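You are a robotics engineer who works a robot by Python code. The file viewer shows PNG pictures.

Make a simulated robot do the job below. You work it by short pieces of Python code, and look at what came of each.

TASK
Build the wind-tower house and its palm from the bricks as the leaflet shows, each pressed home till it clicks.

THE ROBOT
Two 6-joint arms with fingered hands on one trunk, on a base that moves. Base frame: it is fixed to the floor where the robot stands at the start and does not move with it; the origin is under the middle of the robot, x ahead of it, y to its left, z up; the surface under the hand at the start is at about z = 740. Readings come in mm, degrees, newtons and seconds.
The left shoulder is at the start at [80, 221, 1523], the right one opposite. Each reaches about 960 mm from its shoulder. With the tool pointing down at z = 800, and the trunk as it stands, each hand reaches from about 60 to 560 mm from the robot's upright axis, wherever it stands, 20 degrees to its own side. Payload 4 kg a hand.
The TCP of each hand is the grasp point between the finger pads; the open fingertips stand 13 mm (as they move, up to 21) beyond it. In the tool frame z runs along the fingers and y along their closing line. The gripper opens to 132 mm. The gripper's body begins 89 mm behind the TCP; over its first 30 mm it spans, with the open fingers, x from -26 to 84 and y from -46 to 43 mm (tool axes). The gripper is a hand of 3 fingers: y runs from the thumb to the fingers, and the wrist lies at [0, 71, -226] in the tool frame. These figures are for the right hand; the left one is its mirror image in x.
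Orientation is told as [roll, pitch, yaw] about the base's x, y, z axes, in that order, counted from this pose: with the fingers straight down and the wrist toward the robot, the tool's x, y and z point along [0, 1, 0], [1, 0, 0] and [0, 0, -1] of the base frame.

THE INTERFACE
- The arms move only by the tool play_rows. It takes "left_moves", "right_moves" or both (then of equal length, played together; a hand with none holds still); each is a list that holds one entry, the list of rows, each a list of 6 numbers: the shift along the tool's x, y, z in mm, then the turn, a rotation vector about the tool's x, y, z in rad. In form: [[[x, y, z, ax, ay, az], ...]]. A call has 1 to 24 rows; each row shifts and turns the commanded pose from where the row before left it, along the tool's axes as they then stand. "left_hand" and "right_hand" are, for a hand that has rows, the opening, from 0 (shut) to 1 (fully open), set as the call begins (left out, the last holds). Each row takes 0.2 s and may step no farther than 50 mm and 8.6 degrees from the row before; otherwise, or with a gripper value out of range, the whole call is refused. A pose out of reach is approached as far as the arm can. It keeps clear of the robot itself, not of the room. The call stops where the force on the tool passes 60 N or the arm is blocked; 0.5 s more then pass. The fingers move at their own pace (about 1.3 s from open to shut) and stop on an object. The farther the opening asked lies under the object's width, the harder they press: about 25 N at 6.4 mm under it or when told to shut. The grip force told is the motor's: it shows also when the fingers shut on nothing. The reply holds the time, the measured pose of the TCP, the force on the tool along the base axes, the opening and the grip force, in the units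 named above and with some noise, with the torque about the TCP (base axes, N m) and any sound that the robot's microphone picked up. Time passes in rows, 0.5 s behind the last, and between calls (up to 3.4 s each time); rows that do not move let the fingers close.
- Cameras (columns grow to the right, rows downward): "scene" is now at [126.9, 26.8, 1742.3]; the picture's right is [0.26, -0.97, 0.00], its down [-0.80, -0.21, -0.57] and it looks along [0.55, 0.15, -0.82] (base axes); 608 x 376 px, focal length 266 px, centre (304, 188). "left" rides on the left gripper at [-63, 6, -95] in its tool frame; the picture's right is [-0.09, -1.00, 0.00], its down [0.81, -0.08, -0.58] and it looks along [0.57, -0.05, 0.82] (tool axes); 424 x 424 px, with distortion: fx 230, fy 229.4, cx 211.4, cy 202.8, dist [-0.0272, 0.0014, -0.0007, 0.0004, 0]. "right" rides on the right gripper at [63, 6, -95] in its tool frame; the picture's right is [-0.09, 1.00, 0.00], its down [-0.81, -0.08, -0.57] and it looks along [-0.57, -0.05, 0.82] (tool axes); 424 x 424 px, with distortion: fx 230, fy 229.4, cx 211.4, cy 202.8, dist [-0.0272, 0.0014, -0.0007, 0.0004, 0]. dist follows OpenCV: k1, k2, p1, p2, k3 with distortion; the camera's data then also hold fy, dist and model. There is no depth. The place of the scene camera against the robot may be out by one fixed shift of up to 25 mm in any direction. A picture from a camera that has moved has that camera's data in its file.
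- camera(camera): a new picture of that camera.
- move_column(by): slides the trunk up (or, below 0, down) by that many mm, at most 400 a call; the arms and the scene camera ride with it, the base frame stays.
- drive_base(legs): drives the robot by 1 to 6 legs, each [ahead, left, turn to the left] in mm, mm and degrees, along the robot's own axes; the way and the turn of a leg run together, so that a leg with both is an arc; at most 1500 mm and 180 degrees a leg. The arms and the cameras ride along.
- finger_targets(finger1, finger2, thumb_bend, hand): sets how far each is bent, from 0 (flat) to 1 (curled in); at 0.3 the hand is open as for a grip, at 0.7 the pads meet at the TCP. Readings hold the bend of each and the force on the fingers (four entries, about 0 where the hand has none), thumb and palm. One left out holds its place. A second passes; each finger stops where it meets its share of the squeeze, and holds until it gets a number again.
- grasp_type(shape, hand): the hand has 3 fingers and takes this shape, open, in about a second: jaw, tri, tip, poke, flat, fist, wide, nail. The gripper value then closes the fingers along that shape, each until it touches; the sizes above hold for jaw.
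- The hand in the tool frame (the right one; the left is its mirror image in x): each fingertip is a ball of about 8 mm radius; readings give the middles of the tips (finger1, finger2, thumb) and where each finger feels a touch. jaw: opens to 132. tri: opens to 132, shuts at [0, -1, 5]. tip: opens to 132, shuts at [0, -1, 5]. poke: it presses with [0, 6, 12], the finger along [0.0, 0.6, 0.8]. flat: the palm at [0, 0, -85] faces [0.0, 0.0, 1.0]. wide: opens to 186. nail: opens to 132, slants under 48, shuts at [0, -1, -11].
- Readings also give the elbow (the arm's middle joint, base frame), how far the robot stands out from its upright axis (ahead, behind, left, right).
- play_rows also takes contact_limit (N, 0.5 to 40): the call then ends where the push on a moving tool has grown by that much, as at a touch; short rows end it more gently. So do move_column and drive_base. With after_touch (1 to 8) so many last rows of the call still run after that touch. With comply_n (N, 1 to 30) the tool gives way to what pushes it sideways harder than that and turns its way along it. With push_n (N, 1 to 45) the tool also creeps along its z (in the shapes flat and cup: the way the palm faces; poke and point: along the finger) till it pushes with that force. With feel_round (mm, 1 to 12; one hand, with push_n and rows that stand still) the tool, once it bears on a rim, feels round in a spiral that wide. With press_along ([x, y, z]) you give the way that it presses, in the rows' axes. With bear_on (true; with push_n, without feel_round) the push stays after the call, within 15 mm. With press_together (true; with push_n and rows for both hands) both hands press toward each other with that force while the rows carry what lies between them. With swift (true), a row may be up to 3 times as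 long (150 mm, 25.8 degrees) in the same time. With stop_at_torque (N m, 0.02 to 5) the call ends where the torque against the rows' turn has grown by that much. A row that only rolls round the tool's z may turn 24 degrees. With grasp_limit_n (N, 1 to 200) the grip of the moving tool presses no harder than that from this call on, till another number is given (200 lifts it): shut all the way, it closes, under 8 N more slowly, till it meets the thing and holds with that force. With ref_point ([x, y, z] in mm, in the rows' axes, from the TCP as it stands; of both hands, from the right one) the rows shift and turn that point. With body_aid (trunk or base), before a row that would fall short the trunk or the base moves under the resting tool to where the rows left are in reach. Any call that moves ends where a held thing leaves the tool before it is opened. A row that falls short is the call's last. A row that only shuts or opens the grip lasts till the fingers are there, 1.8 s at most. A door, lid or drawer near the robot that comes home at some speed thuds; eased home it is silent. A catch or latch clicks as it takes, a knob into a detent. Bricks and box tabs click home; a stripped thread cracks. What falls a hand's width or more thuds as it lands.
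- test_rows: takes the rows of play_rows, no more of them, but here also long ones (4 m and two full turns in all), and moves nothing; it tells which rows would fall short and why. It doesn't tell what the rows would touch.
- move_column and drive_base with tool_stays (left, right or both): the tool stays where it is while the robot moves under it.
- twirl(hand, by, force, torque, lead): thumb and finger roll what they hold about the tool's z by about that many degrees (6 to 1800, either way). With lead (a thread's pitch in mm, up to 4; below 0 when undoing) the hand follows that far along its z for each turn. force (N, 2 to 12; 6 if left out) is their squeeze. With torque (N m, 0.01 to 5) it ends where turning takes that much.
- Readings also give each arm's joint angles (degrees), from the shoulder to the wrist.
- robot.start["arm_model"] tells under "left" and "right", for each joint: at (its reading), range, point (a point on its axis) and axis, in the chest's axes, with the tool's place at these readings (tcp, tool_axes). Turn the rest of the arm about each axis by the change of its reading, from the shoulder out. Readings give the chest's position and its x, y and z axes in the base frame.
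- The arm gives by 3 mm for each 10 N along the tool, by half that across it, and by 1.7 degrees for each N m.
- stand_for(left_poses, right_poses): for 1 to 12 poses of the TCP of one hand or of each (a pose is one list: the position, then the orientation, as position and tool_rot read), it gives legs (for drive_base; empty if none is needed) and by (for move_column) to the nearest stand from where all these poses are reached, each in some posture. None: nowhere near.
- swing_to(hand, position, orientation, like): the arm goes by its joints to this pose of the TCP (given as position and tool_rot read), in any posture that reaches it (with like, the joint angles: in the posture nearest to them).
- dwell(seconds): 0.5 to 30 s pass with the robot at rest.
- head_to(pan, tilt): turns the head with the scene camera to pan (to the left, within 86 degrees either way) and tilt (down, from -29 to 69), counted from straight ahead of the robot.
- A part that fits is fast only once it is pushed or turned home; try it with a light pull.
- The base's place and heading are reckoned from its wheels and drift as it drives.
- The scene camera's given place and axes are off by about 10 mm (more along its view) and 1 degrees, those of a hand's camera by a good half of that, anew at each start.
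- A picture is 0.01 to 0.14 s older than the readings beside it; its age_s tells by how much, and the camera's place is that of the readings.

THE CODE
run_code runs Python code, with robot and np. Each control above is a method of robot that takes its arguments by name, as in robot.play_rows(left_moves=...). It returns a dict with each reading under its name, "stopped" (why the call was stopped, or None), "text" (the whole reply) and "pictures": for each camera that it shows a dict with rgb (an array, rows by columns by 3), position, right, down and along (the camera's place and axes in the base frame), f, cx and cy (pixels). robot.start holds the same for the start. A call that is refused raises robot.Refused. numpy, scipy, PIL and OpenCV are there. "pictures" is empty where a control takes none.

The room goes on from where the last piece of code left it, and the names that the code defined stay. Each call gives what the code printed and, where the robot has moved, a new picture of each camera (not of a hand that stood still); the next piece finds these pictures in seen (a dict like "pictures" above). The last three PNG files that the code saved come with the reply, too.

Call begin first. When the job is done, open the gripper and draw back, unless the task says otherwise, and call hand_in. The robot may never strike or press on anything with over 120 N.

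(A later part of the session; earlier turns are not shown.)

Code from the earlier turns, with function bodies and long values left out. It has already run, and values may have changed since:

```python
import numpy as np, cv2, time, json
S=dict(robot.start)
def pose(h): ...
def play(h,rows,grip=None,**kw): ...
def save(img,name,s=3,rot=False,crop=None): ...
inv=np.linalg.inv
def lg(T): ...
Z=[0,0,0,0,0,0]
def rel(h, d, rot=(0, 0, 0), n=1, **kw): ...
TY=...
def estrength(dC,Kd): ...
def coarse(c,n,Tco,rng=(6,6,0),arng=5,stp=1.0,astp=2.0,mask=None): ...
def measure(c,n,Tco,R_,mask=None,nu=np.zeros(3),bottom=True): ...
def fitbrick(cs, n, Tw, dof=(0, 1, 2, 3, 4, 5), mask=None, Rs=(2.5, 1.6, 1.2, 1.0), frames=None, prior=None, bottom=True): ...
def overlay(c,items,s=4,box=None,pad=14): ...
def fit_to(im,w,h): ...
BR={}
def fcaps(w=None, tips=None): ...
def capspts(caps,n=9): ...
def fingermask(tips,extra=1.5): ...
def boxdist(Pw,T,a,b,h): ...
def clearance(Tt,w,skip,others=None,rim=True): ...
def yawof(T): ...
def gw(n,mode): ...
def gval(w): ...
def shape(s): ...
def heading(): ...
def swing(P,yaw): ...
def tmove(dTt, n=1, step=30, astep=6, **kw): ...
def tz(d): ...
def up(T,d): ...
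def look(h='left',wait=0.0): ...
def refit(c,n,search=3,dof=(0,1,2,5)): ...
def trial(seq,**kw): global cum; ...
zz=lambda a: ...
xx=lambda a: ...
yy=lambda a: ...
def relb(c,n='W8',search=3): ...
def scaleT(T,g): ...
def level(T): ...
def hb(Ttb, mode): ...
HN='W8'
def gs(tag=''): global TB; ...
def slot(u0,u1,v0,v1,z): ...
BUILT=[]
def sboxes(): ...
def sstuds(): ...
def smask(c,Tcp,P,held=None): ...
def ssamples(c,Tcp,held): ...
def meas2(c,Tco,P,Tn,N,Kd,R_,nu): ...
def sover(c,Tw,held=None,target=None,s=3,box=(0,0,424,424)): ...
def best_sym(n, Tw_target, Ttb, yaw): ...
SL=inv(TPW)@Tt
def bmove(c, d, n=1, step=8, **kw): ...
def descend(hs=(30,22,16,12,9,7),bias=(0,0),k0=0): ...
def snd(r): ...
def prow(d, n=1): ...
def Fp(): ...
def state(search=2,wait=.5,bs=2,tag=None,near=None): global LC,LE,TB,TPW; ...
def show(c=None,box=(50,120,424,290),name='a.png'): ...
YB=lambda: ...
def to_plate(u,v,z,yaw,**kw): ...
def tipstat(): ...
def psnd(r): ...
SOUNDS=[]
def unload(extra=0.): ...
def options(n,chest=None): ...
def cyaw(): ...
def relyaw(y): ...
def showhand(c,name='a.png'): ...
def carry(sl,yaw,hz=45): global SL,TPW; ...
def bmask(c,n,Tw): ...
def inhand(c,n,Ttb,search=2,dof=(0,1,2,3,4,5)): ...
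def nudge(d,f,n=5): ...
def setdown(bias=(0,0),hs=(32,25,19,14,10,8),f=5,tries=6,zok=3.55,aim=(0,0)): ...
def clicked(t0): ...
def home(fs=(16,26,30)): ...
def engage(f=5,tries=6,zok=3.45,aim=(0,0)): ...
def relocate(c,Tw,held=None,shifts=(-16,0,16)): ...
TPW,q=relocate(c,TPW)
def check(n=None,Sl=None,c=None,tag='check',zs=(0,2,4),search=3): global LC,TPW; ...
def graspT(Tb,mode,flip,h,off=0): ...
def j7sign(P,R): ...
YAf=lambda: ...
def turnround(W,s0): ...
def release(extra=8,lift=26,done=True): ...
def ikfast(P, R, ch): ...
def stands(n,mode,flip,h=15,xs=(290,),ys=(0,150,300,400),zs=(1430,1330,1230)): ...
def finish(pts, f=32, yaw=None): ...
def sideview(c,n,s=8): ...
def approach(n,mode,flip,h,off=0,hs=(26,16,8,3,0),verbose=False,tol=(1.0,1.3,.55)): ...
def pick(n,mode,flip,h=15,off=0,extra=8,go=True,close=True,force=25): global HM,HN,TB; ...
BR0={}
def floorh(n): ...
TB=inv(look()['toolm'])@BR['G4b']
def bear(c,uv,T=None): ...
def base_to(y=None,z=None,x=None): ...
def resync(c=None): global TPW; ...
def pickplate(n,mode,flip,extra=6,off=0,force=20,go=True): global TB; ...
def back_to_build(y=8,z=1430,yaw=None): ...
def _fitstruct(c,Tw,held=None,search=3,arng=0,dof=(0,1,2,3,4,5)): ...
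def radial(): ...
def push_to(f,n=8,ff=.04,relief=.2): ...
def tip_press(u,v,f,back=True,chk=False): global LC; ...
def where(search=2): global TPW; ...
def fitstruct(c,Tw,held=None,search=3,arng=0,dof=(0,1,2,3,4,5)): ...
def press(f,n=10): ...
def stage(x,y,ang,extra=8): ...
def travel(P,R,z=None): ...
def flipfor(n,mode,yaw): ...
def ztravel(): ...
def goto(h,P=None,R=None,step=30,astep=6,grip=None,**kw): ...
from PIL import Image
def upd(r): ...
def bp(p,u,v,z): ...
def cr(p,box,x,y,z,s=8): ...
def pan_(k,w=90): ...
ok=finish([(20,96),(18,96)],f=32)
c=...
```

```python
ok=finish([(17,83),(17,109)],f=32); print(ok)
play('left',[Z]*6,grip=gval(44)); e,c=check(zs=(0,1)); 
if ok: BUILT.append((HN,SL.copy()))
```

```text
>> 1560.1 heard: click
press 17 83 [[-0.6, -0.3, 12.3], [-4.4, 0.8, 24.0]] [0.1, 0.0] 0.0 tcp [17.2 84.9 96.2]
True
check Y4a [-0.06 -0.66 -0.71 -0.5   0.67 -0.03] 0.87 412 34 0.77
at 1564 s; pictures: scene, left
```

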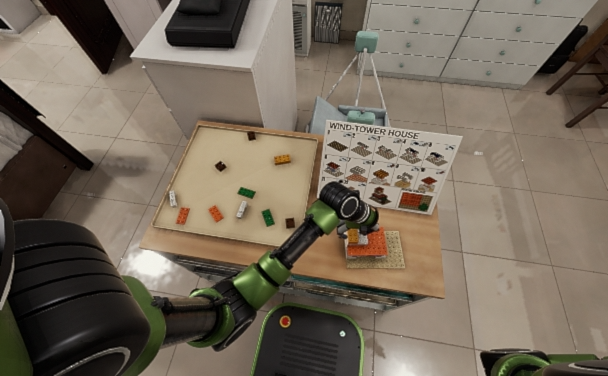

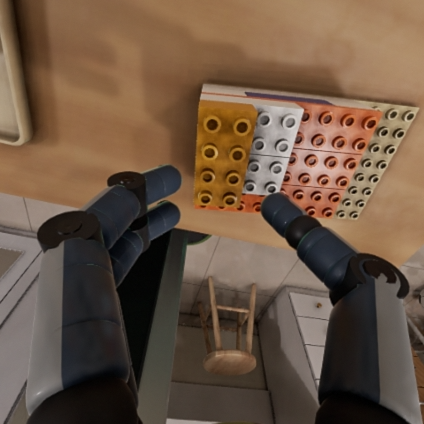

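```python
P,R=pose('left'); goto('left',[P[0],P[1],895],R,step=20)
goto('left',[770,190,895],[0,0,120]); goto('left',[880,240,870],[0,0,115]); base_to(z=1330); resync()
ROLL=1.2
c=pick('Y4b','e',1,h=16)
```

```text
base [290.5, 1.5, -1.4] [291.6, 3.2, 1331.8] hand [879.3, 239.7, 869.1] [11.0, 18.0, 0.0, 96.0, 39.0, -100.0, 117.0] elbow [523.4, 248.4, 987.3]
resync 2 [0.3 0.3] [0.3 0.1]
Y4b [1004.41  223.47  764.8 ] 110 [(72.2, 'rim'), (122.1, 'N2c')]
  at grasp [ 0.09  0.21  0.24  0.09 -0.09  0.16] 0.86
  shut [ 0.2   0.7  20.29  1.96  0.25  0.04] 0.88 w 57.3 gf 24.6 ff [13.1, 13.4, 0.0, 0.0, 26.5, 0.0] [ 38.2   5.2  38.    4.2 -36.2   4.2] touch [[-11.5, 33.1, 5.2], [11.9, 33.4, 5.2], [0.5, -31.0, 3.9]] F [-0.5, 0.8, 0.8]
  lifted [ 0.29  0.71 20.34  1.95  0.37  0.03] 0.86 w 57.3 gf 25.2 ff [13.2, 13.4, 0.1, 0.1, 26.5, 0.1] [ 38.2   5.2  38.    4.2 -36.2   4.2] touch [[-11.5, 33.4, 4.6], [11.8, 32.0, 5.0], [0.4, -30.8, 4.3]] F [0.1, -1.3, 0.5]
at 1587 s; pictures: scene, right, left
```

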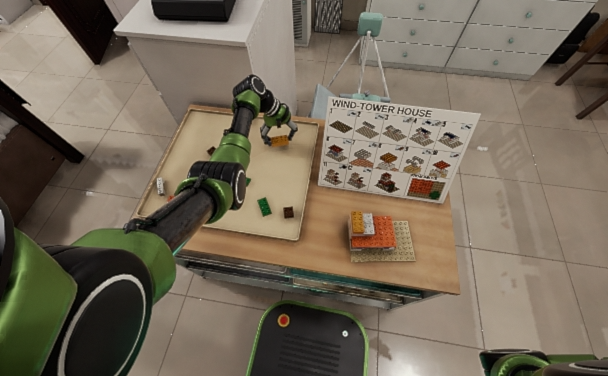

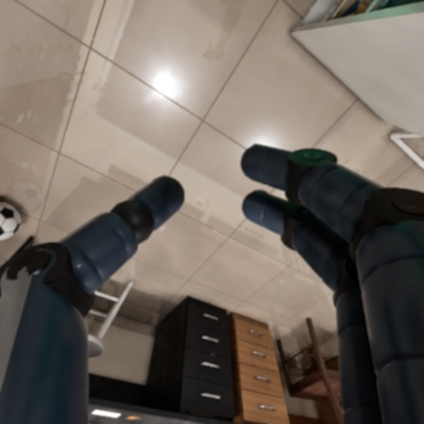

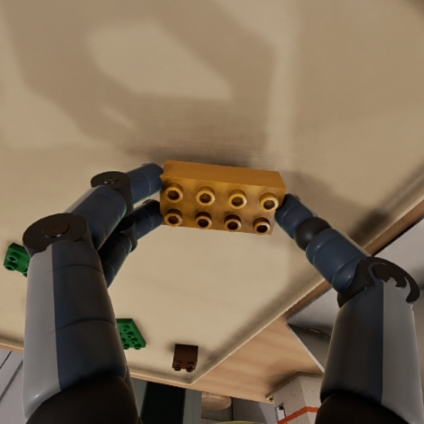

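```python
P,R=pose('left'); goto('left',[P[0]-10,P[1]+10,830],R,step=20)
goto('left',[865,245,880],[0,0,118]); base_to(z=1440)
c=carry(slot(2,4,4,8,64),YAf(),hz=42)
Image.fromarray(sover(c,TPW,(HN,TB),(HN,SL),box=(0,50,424,350))).save('a.png')
```

```text
base [290.5, 1.5, -1.4] [292.7, 2.2, 1438.9] hand [863.3, 246.0, 879.5] [12.0, 13.0, 0.0, 88.0, 38.0, -87.0, 110.0] elbow [490.3, 245.3, 1084.8]
  turn 117.8 -> -170.0
left P [720.9, -105.9, 871.7] rot [-0.2, -2.2, -170.5] F [-0.7, -0.7, 0.7] w 57.3 gf 24.5 q [-49, 9, 0, 91, -33, -81, -121] stop None
  over [ 0.33  0.13 20.42  1.    0.6   0.01] 0.85 w 57.3 gf 24.5 ff [13.0, 12.6, 0.1, 0.0, 25.6, 0.0] [ 37.7   4.6  37.3   4.1 -37.    4.3] touch [[-11.9, 31.5, 5.1], [12.1, 32.2, 5.2], [0.0, -31.8, 4.2]] F [-0.7, -0.7, 0.7]
  plate [616.74 -75.63 745.68  -0.04   0.02 -80.43] {'studs': 16, 'mad': 0.19, 'inl': 0.81} moved [ 0.9 -1.2 -0.3 -0.  -0.1 -0.1]
at 1610 s; pictures: scene, right, left, a.png
```

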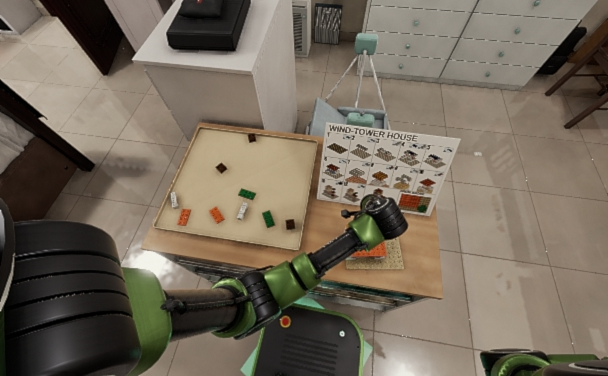

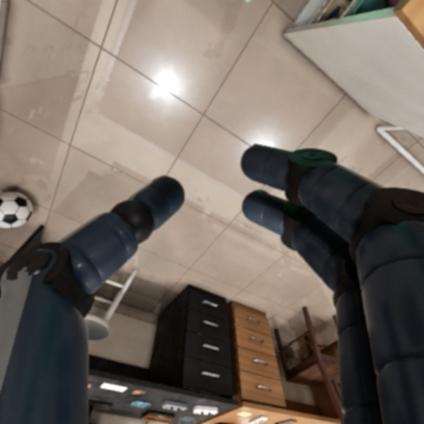

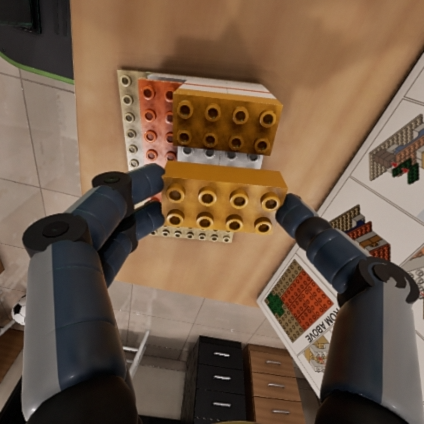

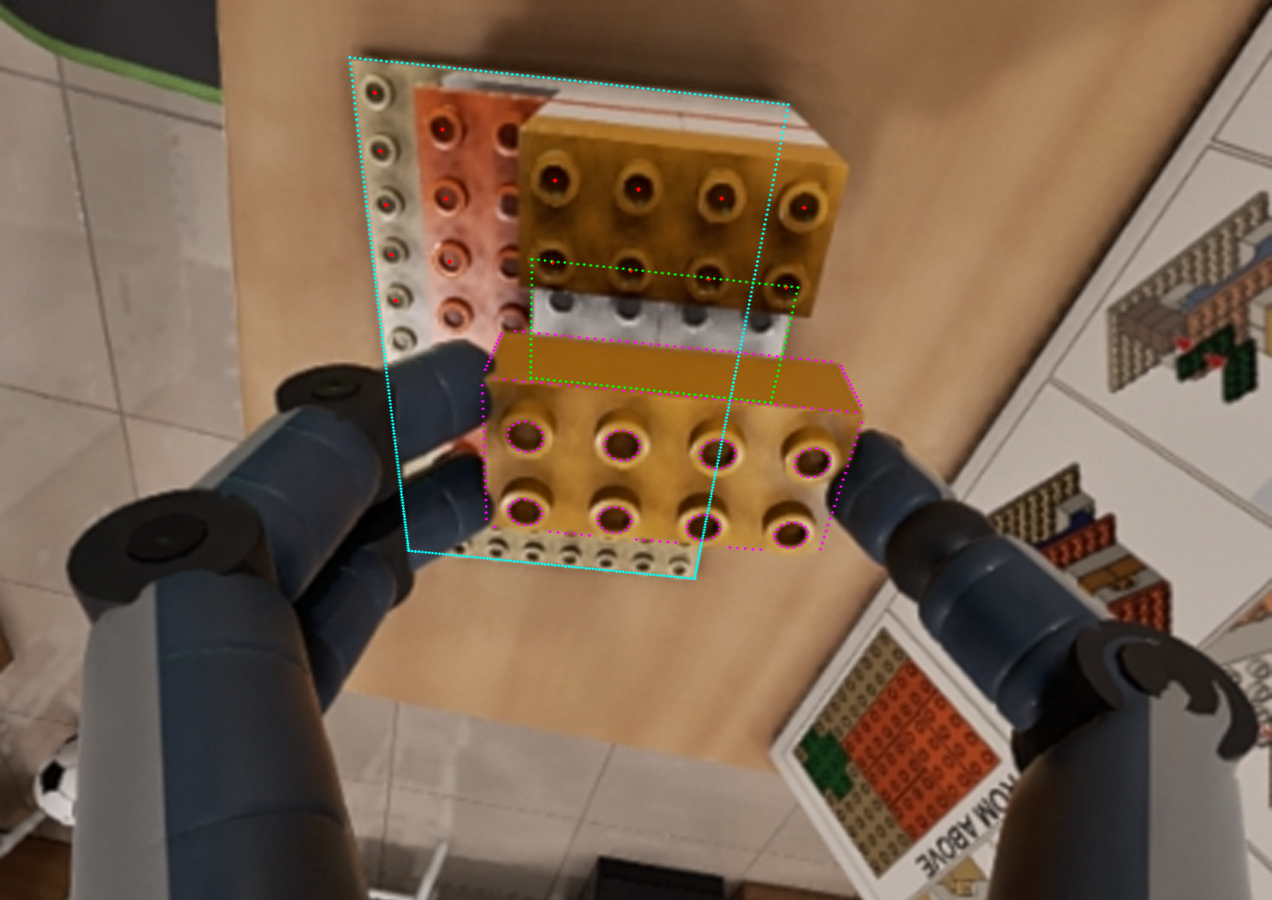

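```python
okk=setdown(bias=(1.6,0),hs=(27,21,15,11,9,8),aim=(.3,0)); print(okk); show(box=(80,60,340,260))
```

```text
None err [-0.67  1.26 42.2  -0.94 -0.37  0.03] hand [ 0.34  0.14 20.43  1.09  0.58 -0.01] 0.85 16 0.81 Fp [ 0.1  0.2 -0.3]
  27 err [ 1.41  0.56 27.37 -0.11  0.42 -0.12] hand [ 0.29  0.22 20.38  0.9   0.52  0.13] 0.85 22 0.72 Fp [-0.3  0.  -0.2]
  21 err [ 1.53  1.23 21.01 -0.21  0.37 -0.15] hand [ 0.3   0.25 20.38  0.83  0.52  0.15] 0.88 22 0.75 Fp [0.1 0.3 0.2]
  15 err [ 1.12  1.63 15.09 -0.31  0.08 -0.17] hand [ 0.22  0.26 20.38  0.8   0.36  0.17] 0.87 22 0.75 Fp [ 0.2  0.6 -0.1]
  11 err [ 1.18  0.31 11.19  0.21  0.14 -0.19] hand [ 0.19  0.24 20.37  0.86  0.33  0.14] 0.88 27 0.77 Fp [ 0.3  0.1 -0.3]
  9 err [ 1.96 -0.29  9.79  0.18  0.08 -0.2 ] hand [ 0.23  0.24 20.38  0.84  0.38  0.15] 0.87 27 0.77 Fp [ 0.  -0.  -0.2]
  end 8 err [ 2.02  0.46  9.04  0.24  0.07 -0.16] hand [ 0.25  0.22 20.39  0.9   0.4   0.12] 0.87 27 0.78 Fp [ 0.3  0.2 -0.1]
  low err [ 0.92 -0.2   7.25 -0.29  0.28  0.31] hand [ 0.16  0.23 20.37  0.88  0.26  0.14] 0.86 27 0.78 Fp [-0.3  0.1 -0.2]
  touch err [ 0.21  0.05  3.26 -0.08  0.16  0.09] hand [ 0.12  0.21 19.91  1.01  0.32  0.2 ] 0.87 26 0.79 Fp [-1.4  0.5  5.9]
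True
at 1621 s; pictures: scene, left, a.png
```

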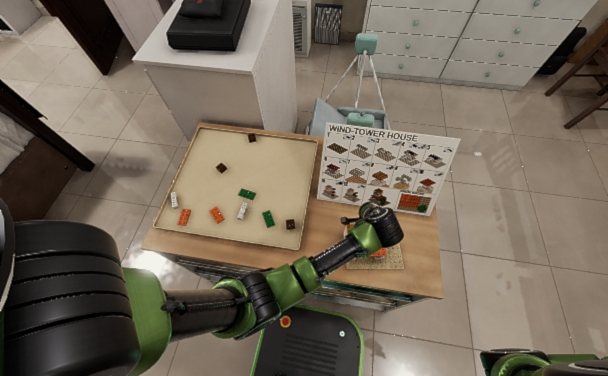

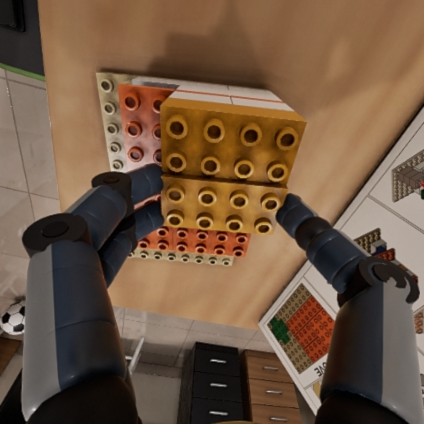

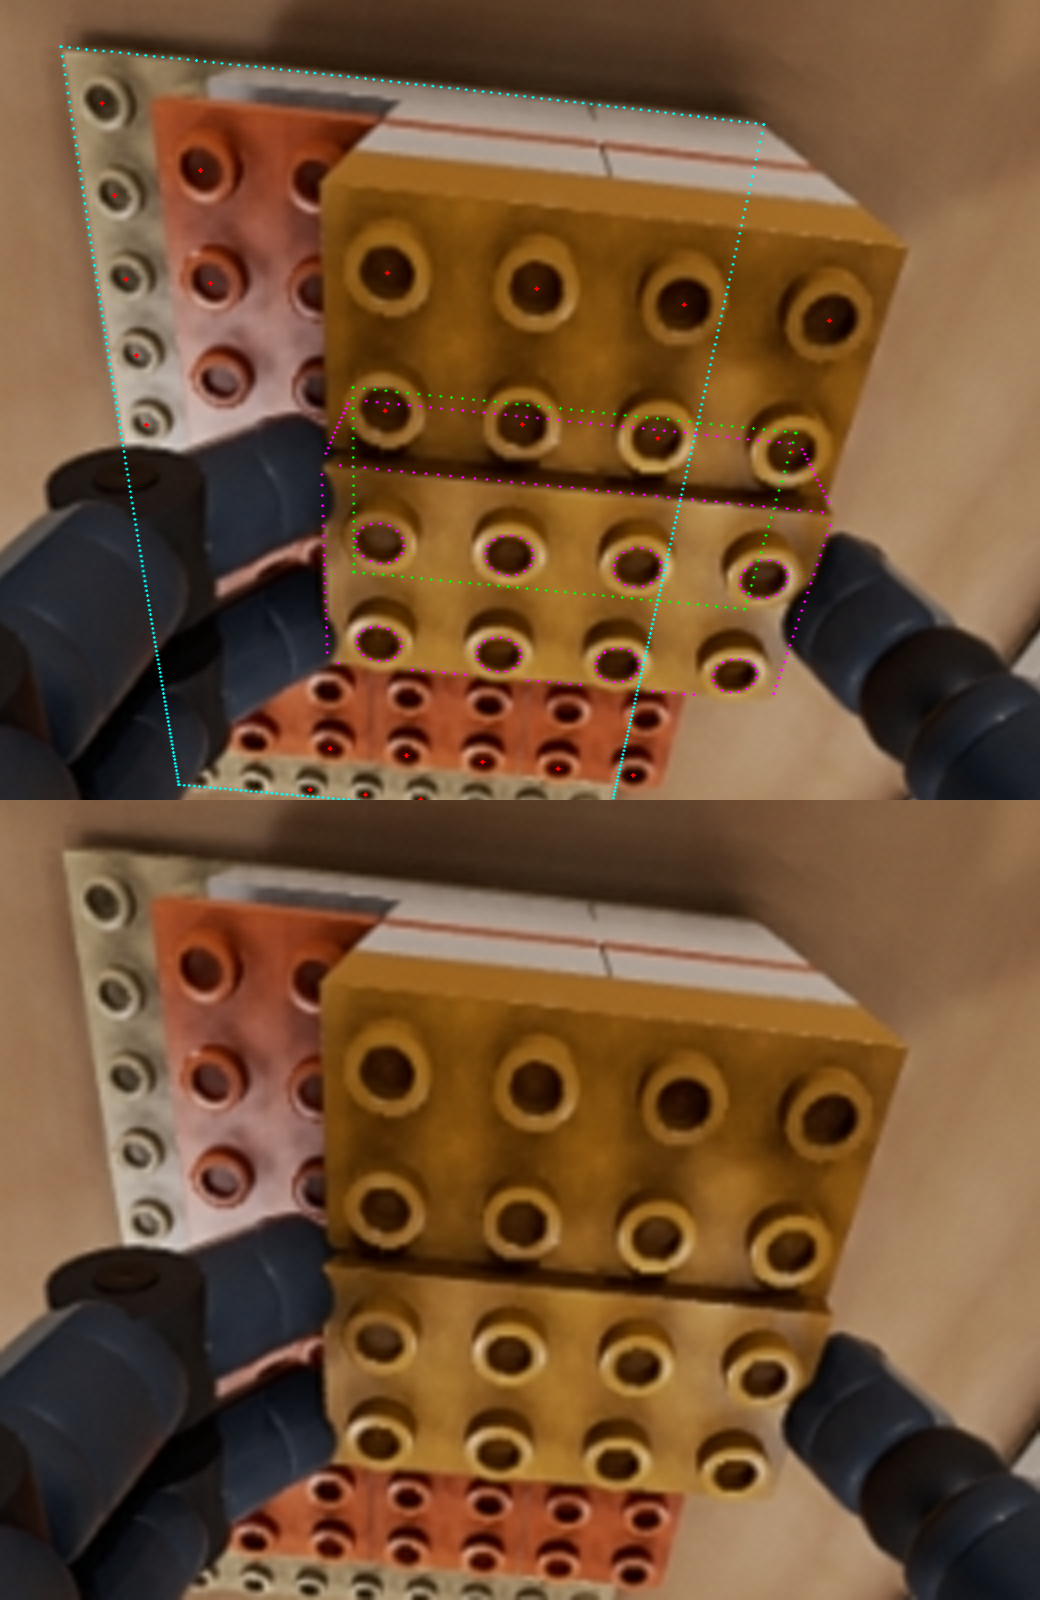

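```python
ok=home(); print(ok)
c=release(done=ok)
```

```text
16N err [ 0.35  0.12  2.72 -0.01  0.6   0.12] hand [-0.01  0.36 19.26  0.83 -0.38  0.08] 0.87 27 0.78 Fp [-2.  -1.  16.1]
  >> 1626.0 heard: click
  26N err [ 0.11 -0.03 -0.1  -0.08 -0.39 -0.04] hand [-0.03  0.91 18.12  0.77  0.46  0.23] 0.89 27 0.75 Fp [-2.3  0.4 25.1]
True
check Y4b [ 0.15  0.09 -0.29  0.13 -0.25  0.09] 0.91 361 32 0.82
  plate moved [-1.2  0.5  0.2 -0.1  0.  -0. ]
at 1634 s; pictures: scene, left
```

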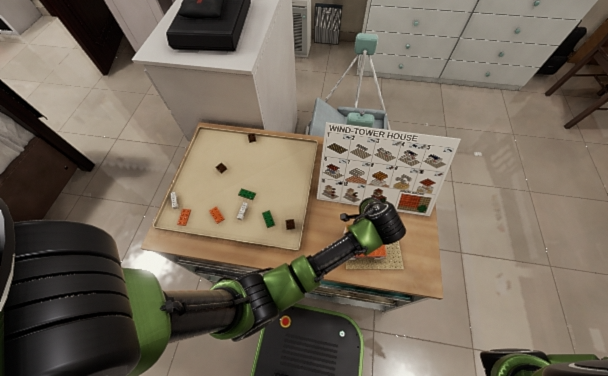

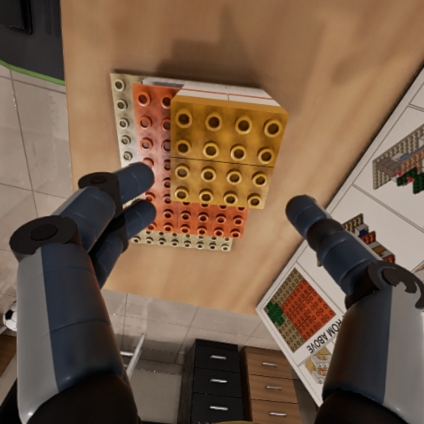

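```python
P,R=pose('left'); goto('left',[P[0],P[1],900],R,step=20)
print(TY, ztravel())
ROLL=3.5
stands('A4a','w',1,xs=(290,),ys=(0,),zs=(1440,1400)); stands('A4b','w',1,xs=(290,),ys=(0,150,250),zs=(1440,1380,1330))
pick('A4a','w',1,h=16,extra=8,close=False)
c=look(); Image.fromarray(overlay(c,'A4a',inv(c['Twc'])@BR['A4a'])).save('a.png') if False else save(c['rgb'],'a.png',6,crop=(130,110,310,290))
```

```text
{'W8': (8, 2, 19.2), 'W4': (4, 2, 19.2), 'B4': (4, 2, 19.2), 'BA': (6, 2, 19.2), 'O8': (8, 2, 6.4), 'O4': (4, 2, 6.4), 'G4': (4, 2, 6.4), 'Y4': (4, 2, 19.2), 'A4': (4, 1, 19.2), 'N2': (2, 2, 19.2)} 891.4000000000001
A4a w 1 -96 (35.6, 'G4b') [(26, 290, 0, 1440, -97), (20, 290, 0, 1400, -101)]
A4b w 1 -62 (6.4, 'rim') [(30, 290, 0, 1440, -86), (22, 290, 0, 1380, -95), (16, 290, 150, 1440, -80), (16, 290, 0, 1330, -100)]
A4a [762.56 325.27 764.79] -96 [(35.5, 'G4b'), (36.4, 'G4a')]
  at grasp [-0.06 -0.6   0.3   0.04 -0.01 -0.1 ] 0.86
at 1649 s; pictures: scene, left, a.png
```

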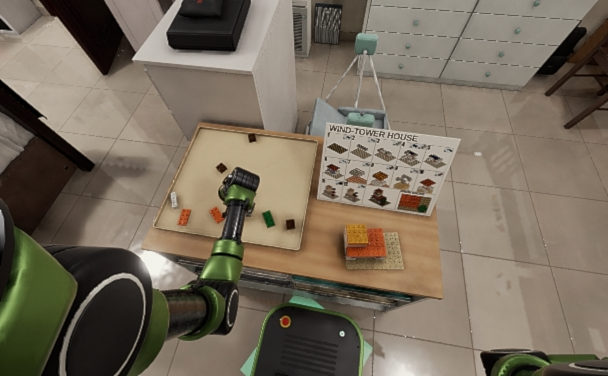

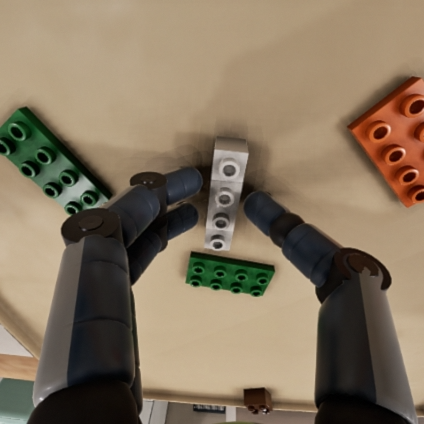

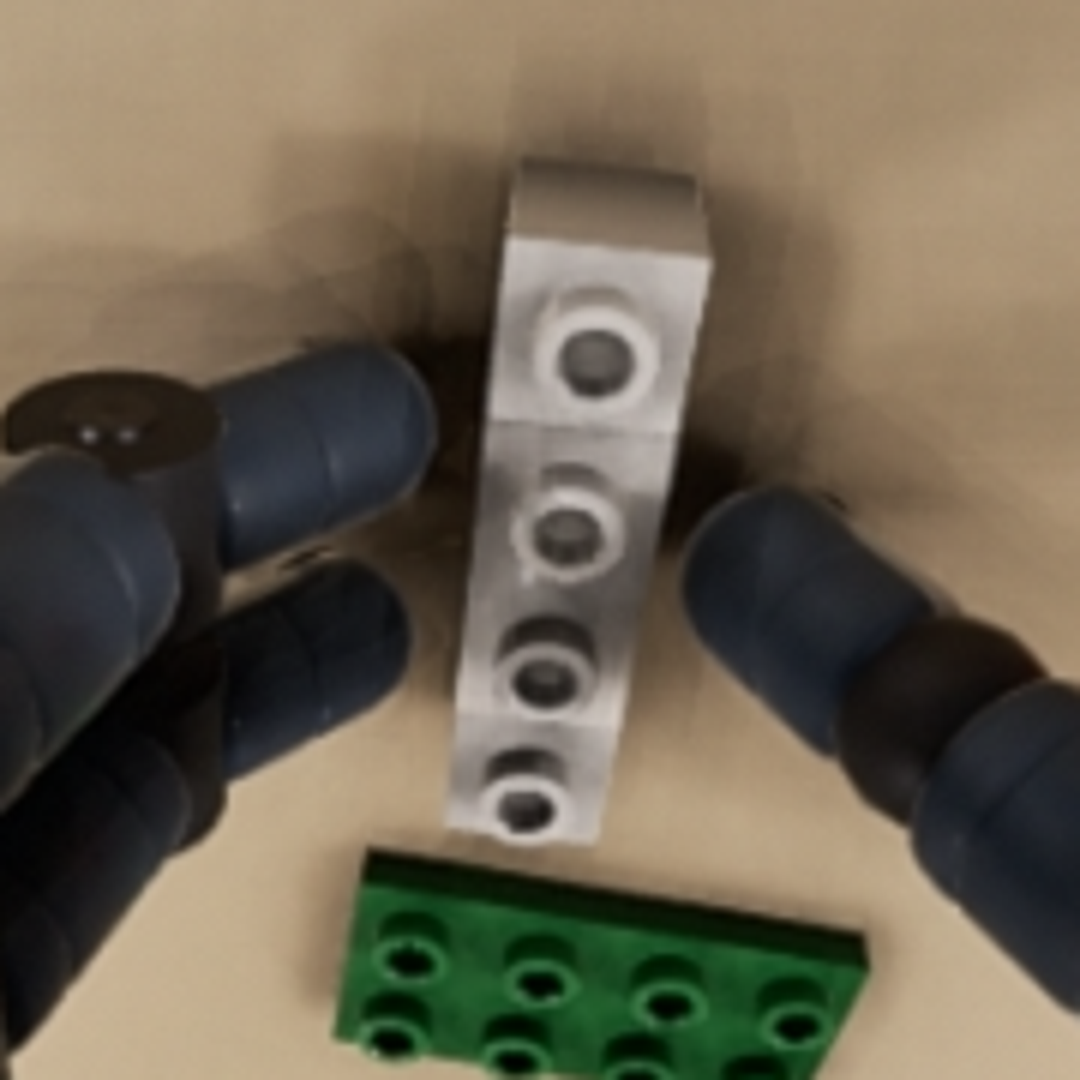

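```python
Tb=inv(BR['A4a'])@c['toolm']; print((np.array(S['left_fingertips'])@Tb[:3,:3].T+Tb[:3,3]).round(1))
play('left',[Z]*10,grip=gval(0),grasp_limit_n=7); c=gs('  shut')
play('left',[Z]*6,grip=0,grasp_limit_n=20); c=gs('  firm'); showhand(c)
```

```text
[[-12.5 -20.   16.9]
 [ 12.4 -20.6  15.4]
 [ -0.   19.8  15.7]]
  shut [-0.05 -1.62 20.01  3.86 -0.03 -0.7 ] 0.88 w 13.7 gf 7.2 ff [2.9, 3.2, 0.0, 0.0, 6.4, 0.0] [ 13.4   5.4  13.2   4.7 -14.7   3.3] touch [[-11.9, 6.9, 4.1], [10.8, 8.1, 5.5], [-0.2, -8.8, 4.2]] F [-0.2, 0.1, 1.0]
  firm [ 0.1  -1.43 19.79  4.18  0.66 -0.63] 0.9 w 12.5 gf 19.6 ff [9.0, 9.2, 0.1, 0.0, 18.1, 0.0] [ 13.4   5.4  13.    5.1 -14.8   2.5] touch [[-12.7, 6.9, 4.8], [11.9, 7.1, 5.6], [0.2, -6.9, 3.5]] F [-0.4, -0.8, 0.2]
at 1653 s; pictures: scene, left, a.png
```

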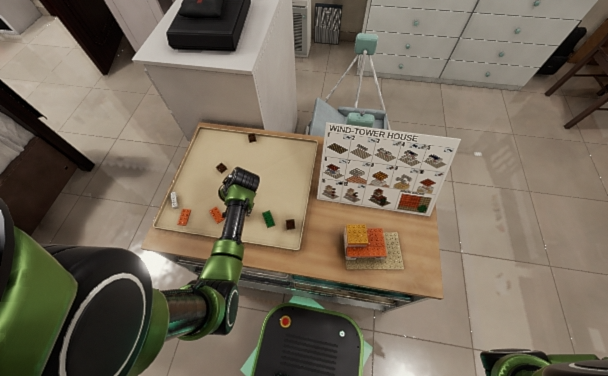

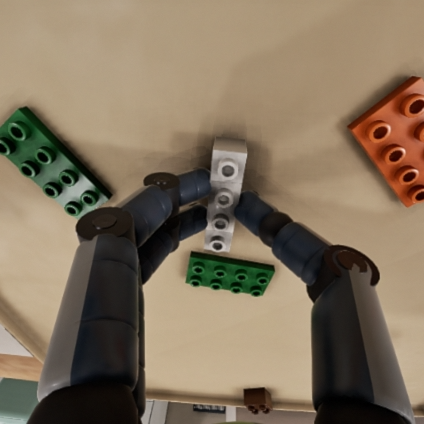

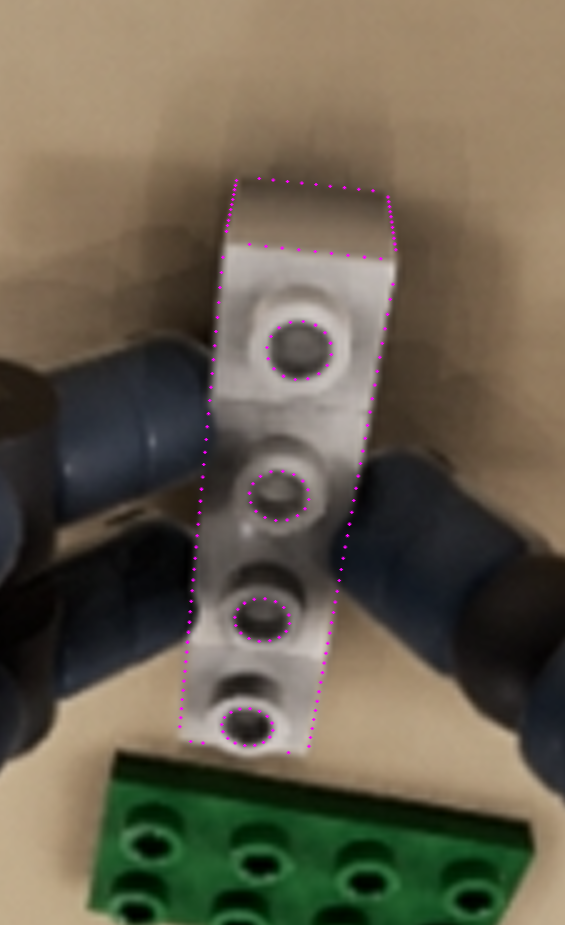

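```python
tmove(tz(-24),step=8); c=gs('  lifted'); BR0['A4a']=BR.pop('A4a')
c=carry(slot(0,4,7,8,83.2),YAf(),hz=36)
Image.fromarray(sover(c,TPW,(HN,TB),(HN,SL),box=(50,50,374,320))).save('a.png')
```

```text
lifted [ 0.43 -1.65 20.08  4.68  0.92 -0.53] 0.89 w 12.5 gf 19.7 ff [8.8, 9.2, 0.1, 0.1, 18.1, 0.0] [ 13.4   5.4  13.    5.1 -14.8   2.5] touch [[-11.2, 7.1, 5.4], [11.0, 6.9, 5.6], [-0.3, -8.6, 3.8]] F [0.0, 0.1, 0.0]
left P [740.4, -86.3, 885.5] rot [-0.9, -4.8, -170.9] F [0.7, -0.3, -0.1] w 12.5 gf 20.5 q [-44, 11, 0, 92, -29, -82, -127] stop None
  over [ 0.18 -1.57 19.79  4.41  0.53 -0.57] 0.91 w 12.5 gf 20.5 ff [8.8, 9.1, 0.0, 0.0, 18.0, 0.0] [ 13.4   5.4  13.    5.1 -14.8   2.5] touch [[-11.7, 6.8, 6.0], [10.7, 7.3, 4.7], [0.2, -8.1, 4.4]] F [0.7, -0.3, -0.1]
  plate [616.28 -75.   746.1   -0.02  -0.02 -80.33] {'studs': 15, 'mad': 0.18, 'inl': 0.77} moved [ 0.4 -0.4  0.2 -0.  -0.2 -0.1]
at 1660 s; pictures: scene, left, a.png
```

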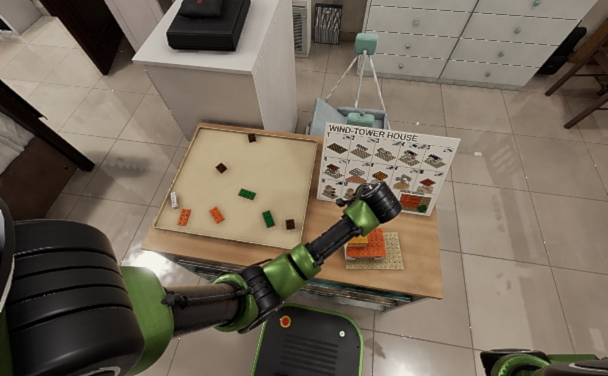

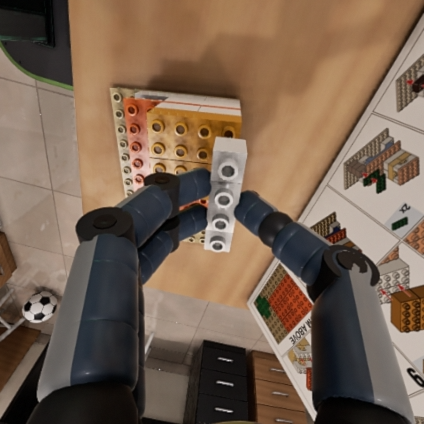

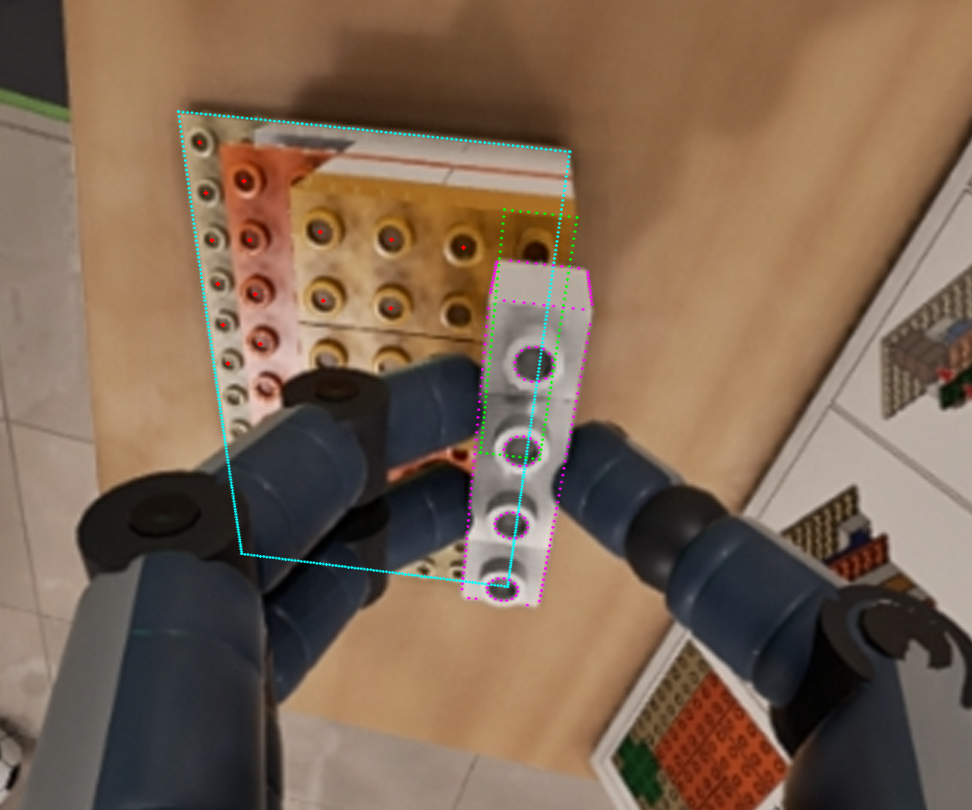

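```python
okk=setdown(bias=(0,0),hs=(26,20,15,11,9,8),aim=(0,0),f=3); print(okk); show(box=(80,60,340,260))
```

```text
None err [-0.23  0.74 35.77 -0.31  0.46 -0.03] hand [ 0.19 -1.56 19.8   4.38  0.55 -0.57] 0.9 15 0.76 Fp [-0.5  0.   0.3]
  26 err [ 1.27 -0.25 26.45  0.05 -0.08 -0.3 ] hand [ 0.24 -1.69 19.85  4.31  0.62 -0.32] 0.88 9 0.76 Fp [-0.   0.1 -0.3]
  20 err [ 0.31  0.64 20.24  0.02 -0.04 -0.31] hand [ 0.3  -1.7  19.92  4.31  0.63 -0.33] 0.86 10 0.69 Fp [-0.   0.2 -0.1]
  15 err [ 0.47 -0.75 14.01  0.03 -0.1  -0.32] hand [ 0.28 -1.7  19.89  4.31  0.65 -0.33] 0.88 9 0.63 Fp [-0.1  0.   0.1]
  11 err [-0.46 -1.41 11.05  0.07 -0.07  0.14] hand [ 0.3  -1.7  19.91  4.32  0.66 -0.31] 0.89 8 0.65 Fp [-0.1 -0.4 -0.1]
  9 err [-0.45 -0.63  9.44  0.04 -0.04  0.15] hand [ 0.27 -1.69 19.88  4.31  0.63 -0.32] 0.87 9 0.63 Fp [-0.1 -0.4  0.3]
  end 8 err [-0.44 -0.98  7.58  0.14  0.02  0.18] hand [ 0.22 -1.71 19.83  4.39  0.59 -0.33] 0.9 6 0.67 Fp [-0.1  0.1 -0.2]
  low err [-0.38 -0.2   6.41  0.11 -0.02  0.19] hand [ 0.25 -1.71 19.86  4.37  0.61 -0.34] 0.89 8 0.62 Fp [0.  0.6 0.3]
  touch err [ 0.45  0.17  2.67  0.37 -0.23  0.15] hand [ 0.4  -1.82 19.79  4.62  0.83 -0.4 ] 0.91 7 0.65 Fp [-0.1  0.1  2.2]
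True
at 1672 s; pictures: scene, left, a.png
```

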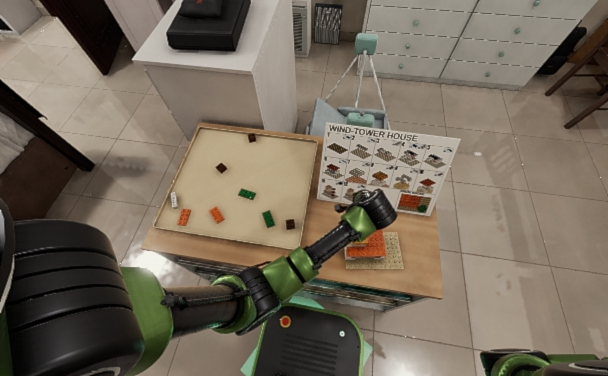

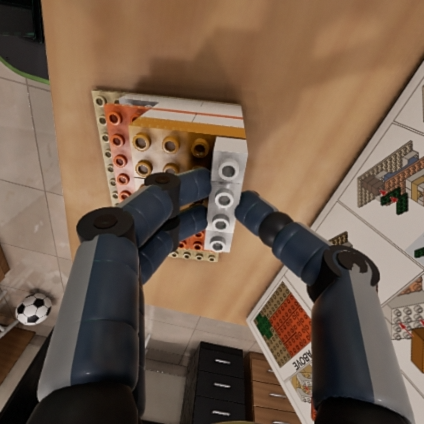

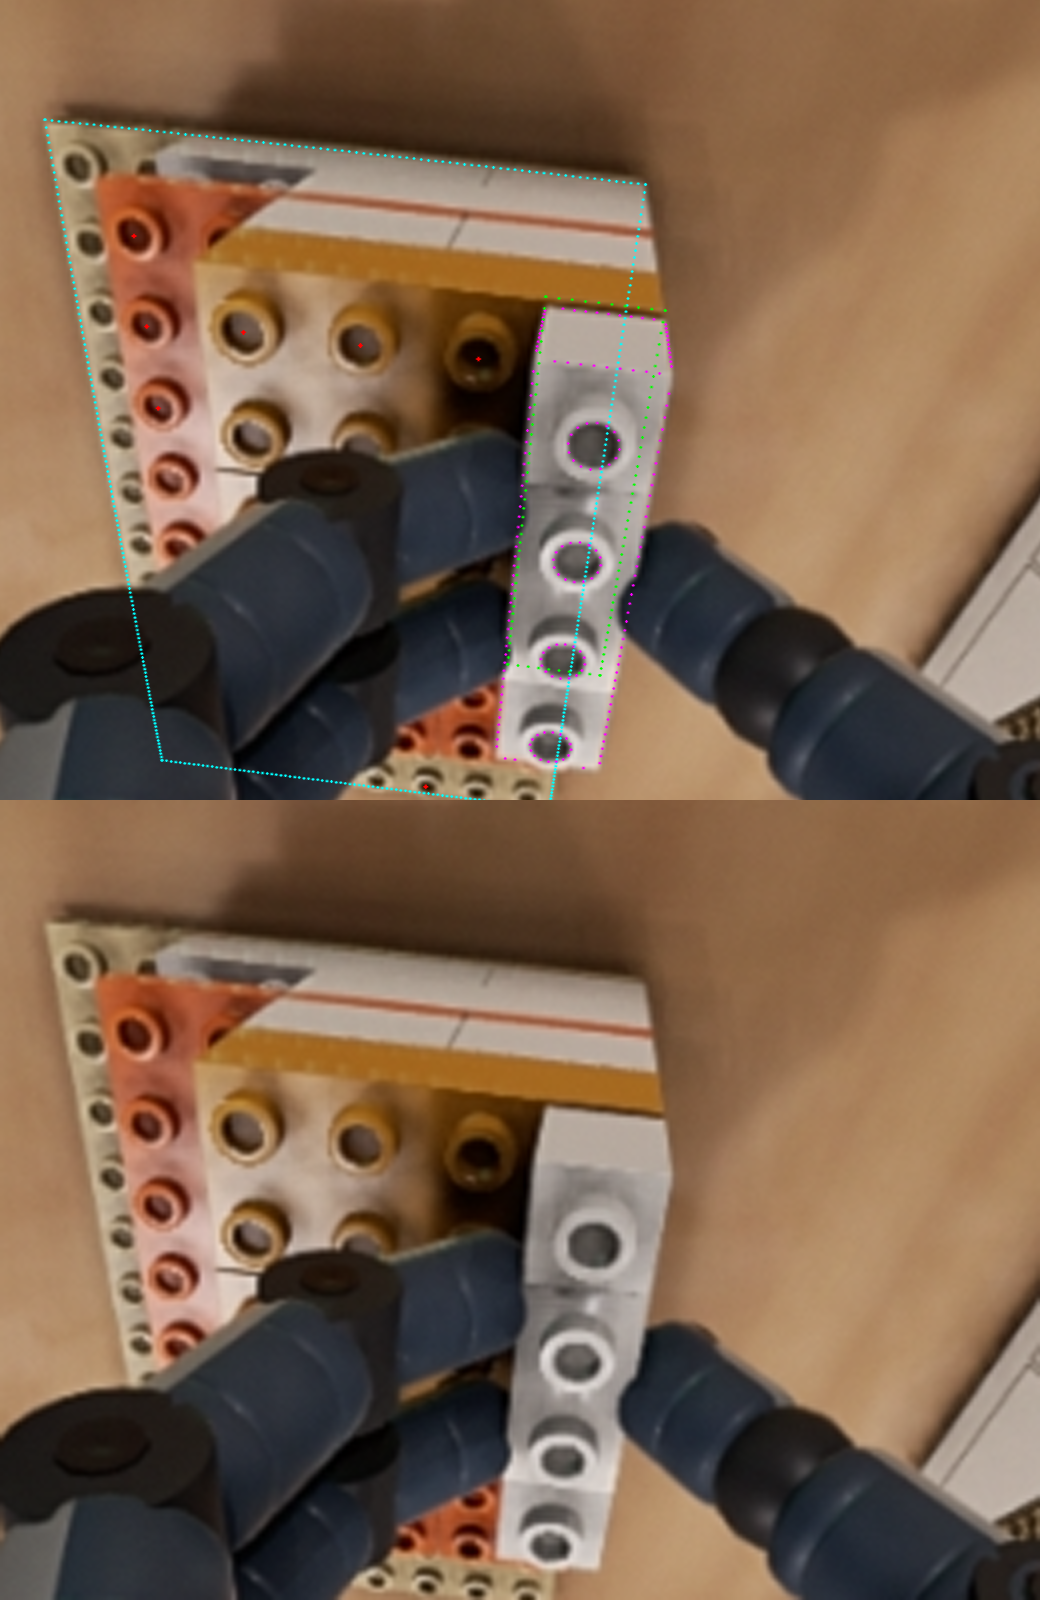

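```python
ok=home(fs=(6,9,12)); print(ok); show(box=(80,60,340,260))
```

```text
6N err [ 0.48  0.2   0.27 -0.31  0.02  0.06] hand [ 0.35 -1.91 19.59  3.9   0.54 -0.38] 0.92 9 0.62 Fp [-0.4  0.2  4.6]
  >> 1676.8 heard: click
  9N err [ 0.41  0.08 -0.19 -0.08 -0.33  0.08] hand [ 0.37 -1.81 19.02  4.05  0.84 -0.37] 0.91 9 0.61 Fp [ 0.4 -0.4  8.4]
True
at 1677 s; pictures: scene, left, a.png
```

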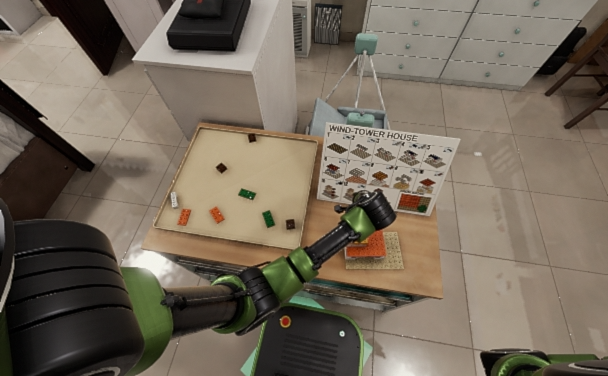

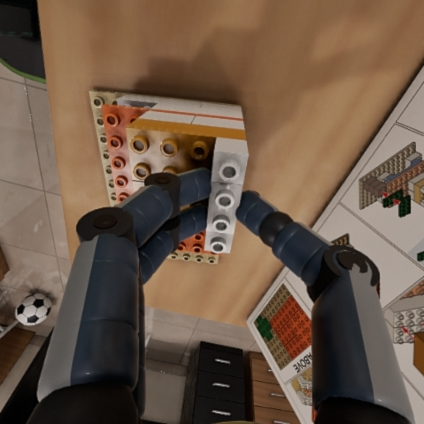

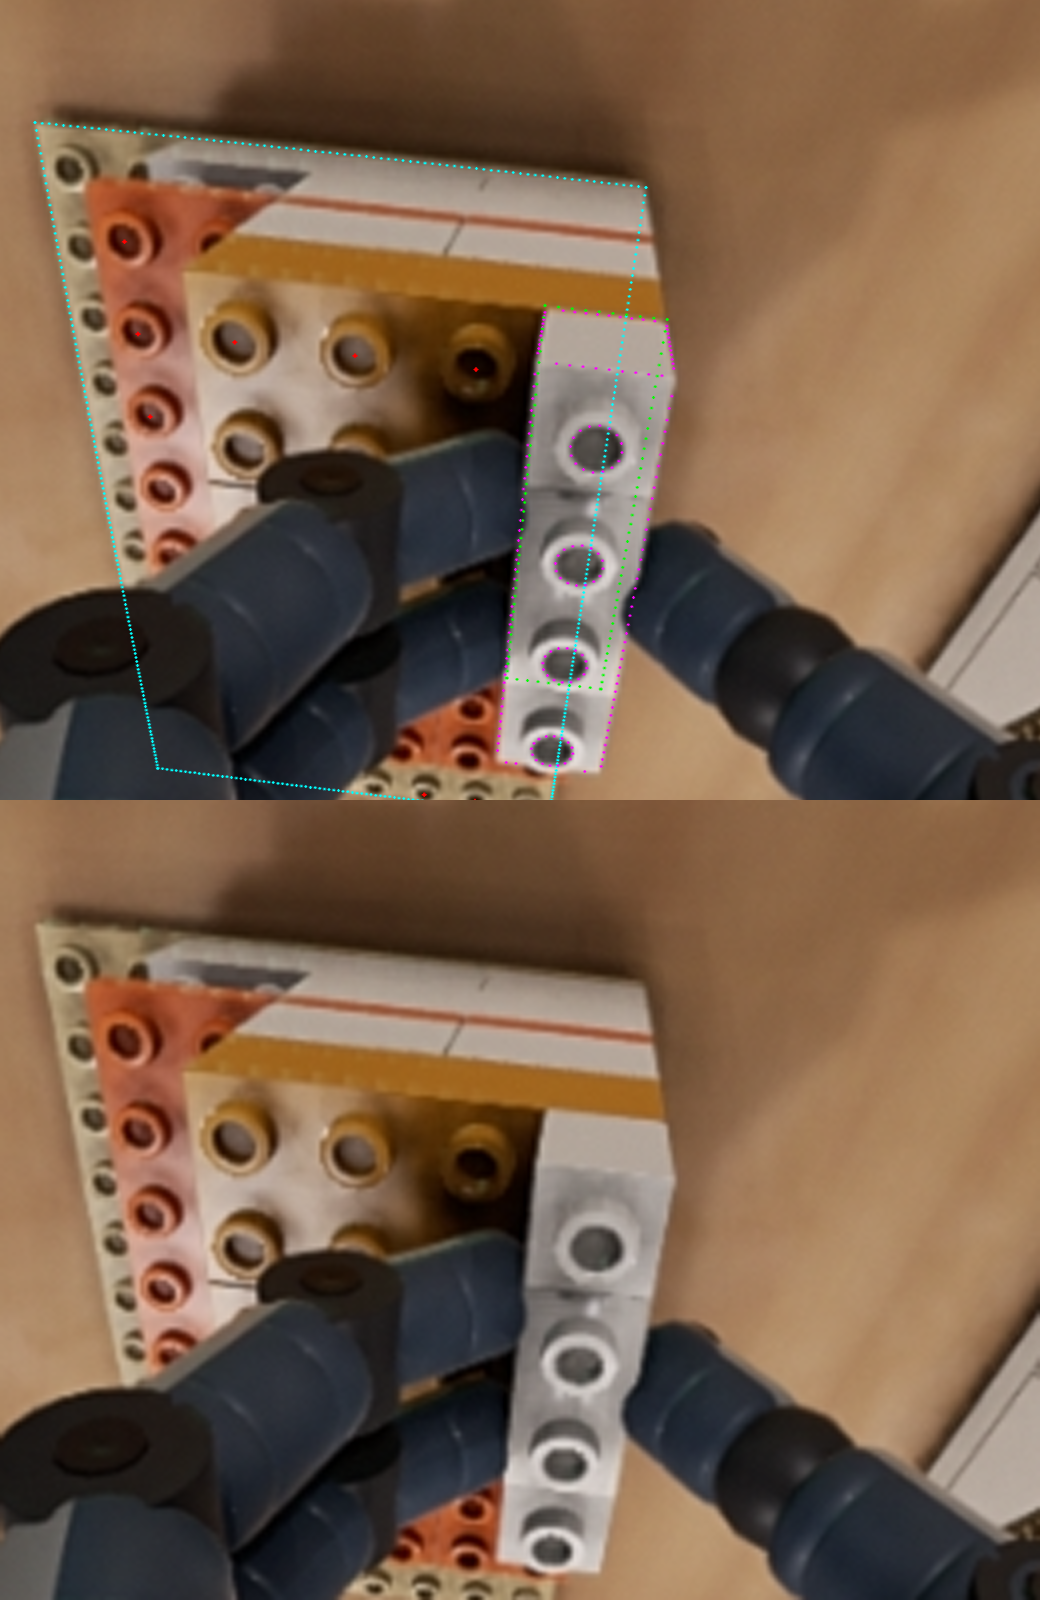

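```python
def release2(extra=6,lift=26,done=True):
    w=gw(HN,HM)
    play('left',[Z]*8,push_n=1)
    play('left',[Z]*4,grip=gval(w+3)); print('  open',S['left_grip_width'],S['left_finger forces'],Fp())
    r=rel('left',[0,0,5],n=3,contact_limit=2)
    if r['stopped']: print('STOP',r['stopped']); return
    if extra>5: play('left',[Z]*2,grip=gval(w+extra))
    r=rel('left',[0,0,lift],n=5,contact_limit=2.5)
    if r['stopped']: print('STOP',r['stopped'])
    T0=TPW.copy(); e,c=check(zs=(0,2)); print('  plate moved',lg(inv(T0)@TPW).round(1))
    if done: BUILT.append((HN,SL.copy()))
    return c
c=release2(extra=8)
```

```text
open 17.6 [0.0, 0.0, 0.1, 0.0, 0.0, 0.0] [ 0.3 -0.   0.6]
check A4a [ 0.45  0.02 -0.62 -0.02 -0.29  0.11] 0.94 254 13 0.7
  plate moved [-1.1 -0.5  0.1 -0.   0.   0. ]
at 1685 s; pictures: scene, left
```

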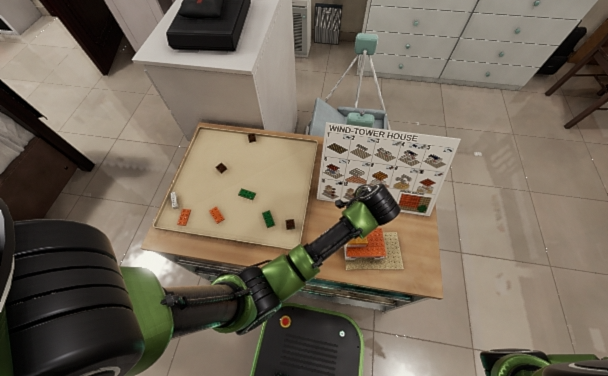

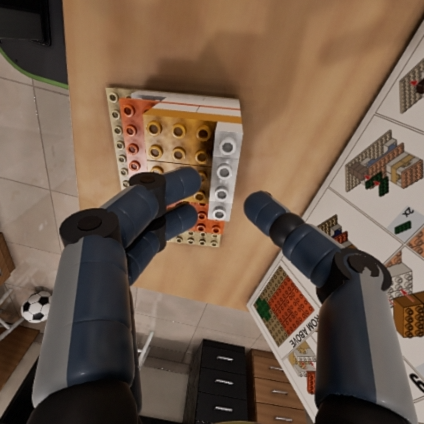

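```python
ROLL=3.5
Tt=best_sym('A4b',level(TPW)@slot(0,4,4,5,83.2),TB,YAf()); G=Tt@inv(TB)
oth={n:level(TPW)@Sl for n,Sl in BUILT}
for w in (13,19,22,24): print(w,clearance(G,w,'x',oth,rim=False),clearance(up(G,8),w,'x',oth,rim=False))
P,R=pose('left'); goto('left',[P[0],P[1],915],R,step=20)
pick('A4b','w',1,h=16.2,extra=6,close=False)
c=look(); Tb=inv(BR['A4b'])@c['toolm']; print((np.array(S['left_fingertips'])@Tb[:3,:3].T+Tb[:3,3]).round(1))
```

```text
13 [(1.6, 'Y4a'), (1.6, 'Y4b')] [(9.3, 'Y4a'), (9.4, 'Y4b')]
19 [(1.4, 'Y4a'), (1.4, 'Y4b')] [(9.1, 'Y4a'), (9.2, 'Y4b')]
22 [(1.3, 'Y4a'), (1.3, 'Y4b')] [(9.0, 'Y4a'), (9.1, 'Y4b')]
24 [(1.2, 'Y4a'), (1.2, 'Y4b')] [(9.0, 'Y4a'), (9.0, 'Y4b')]
A4b [762.87 594.22 764.99] -62 [(6.2, 'rim'), (23.3, 'O4a')]
  at grasp [ 0.87  0.63 -0.46 -0.01 -0.14  0.3 ] 0.89
[[-13.4 -18.7  16.3]
 [ 10.9 -18.8  16.4]
 [ -1.1  20.4  14. ]]
at 1701 s; pictures: scene, left
```

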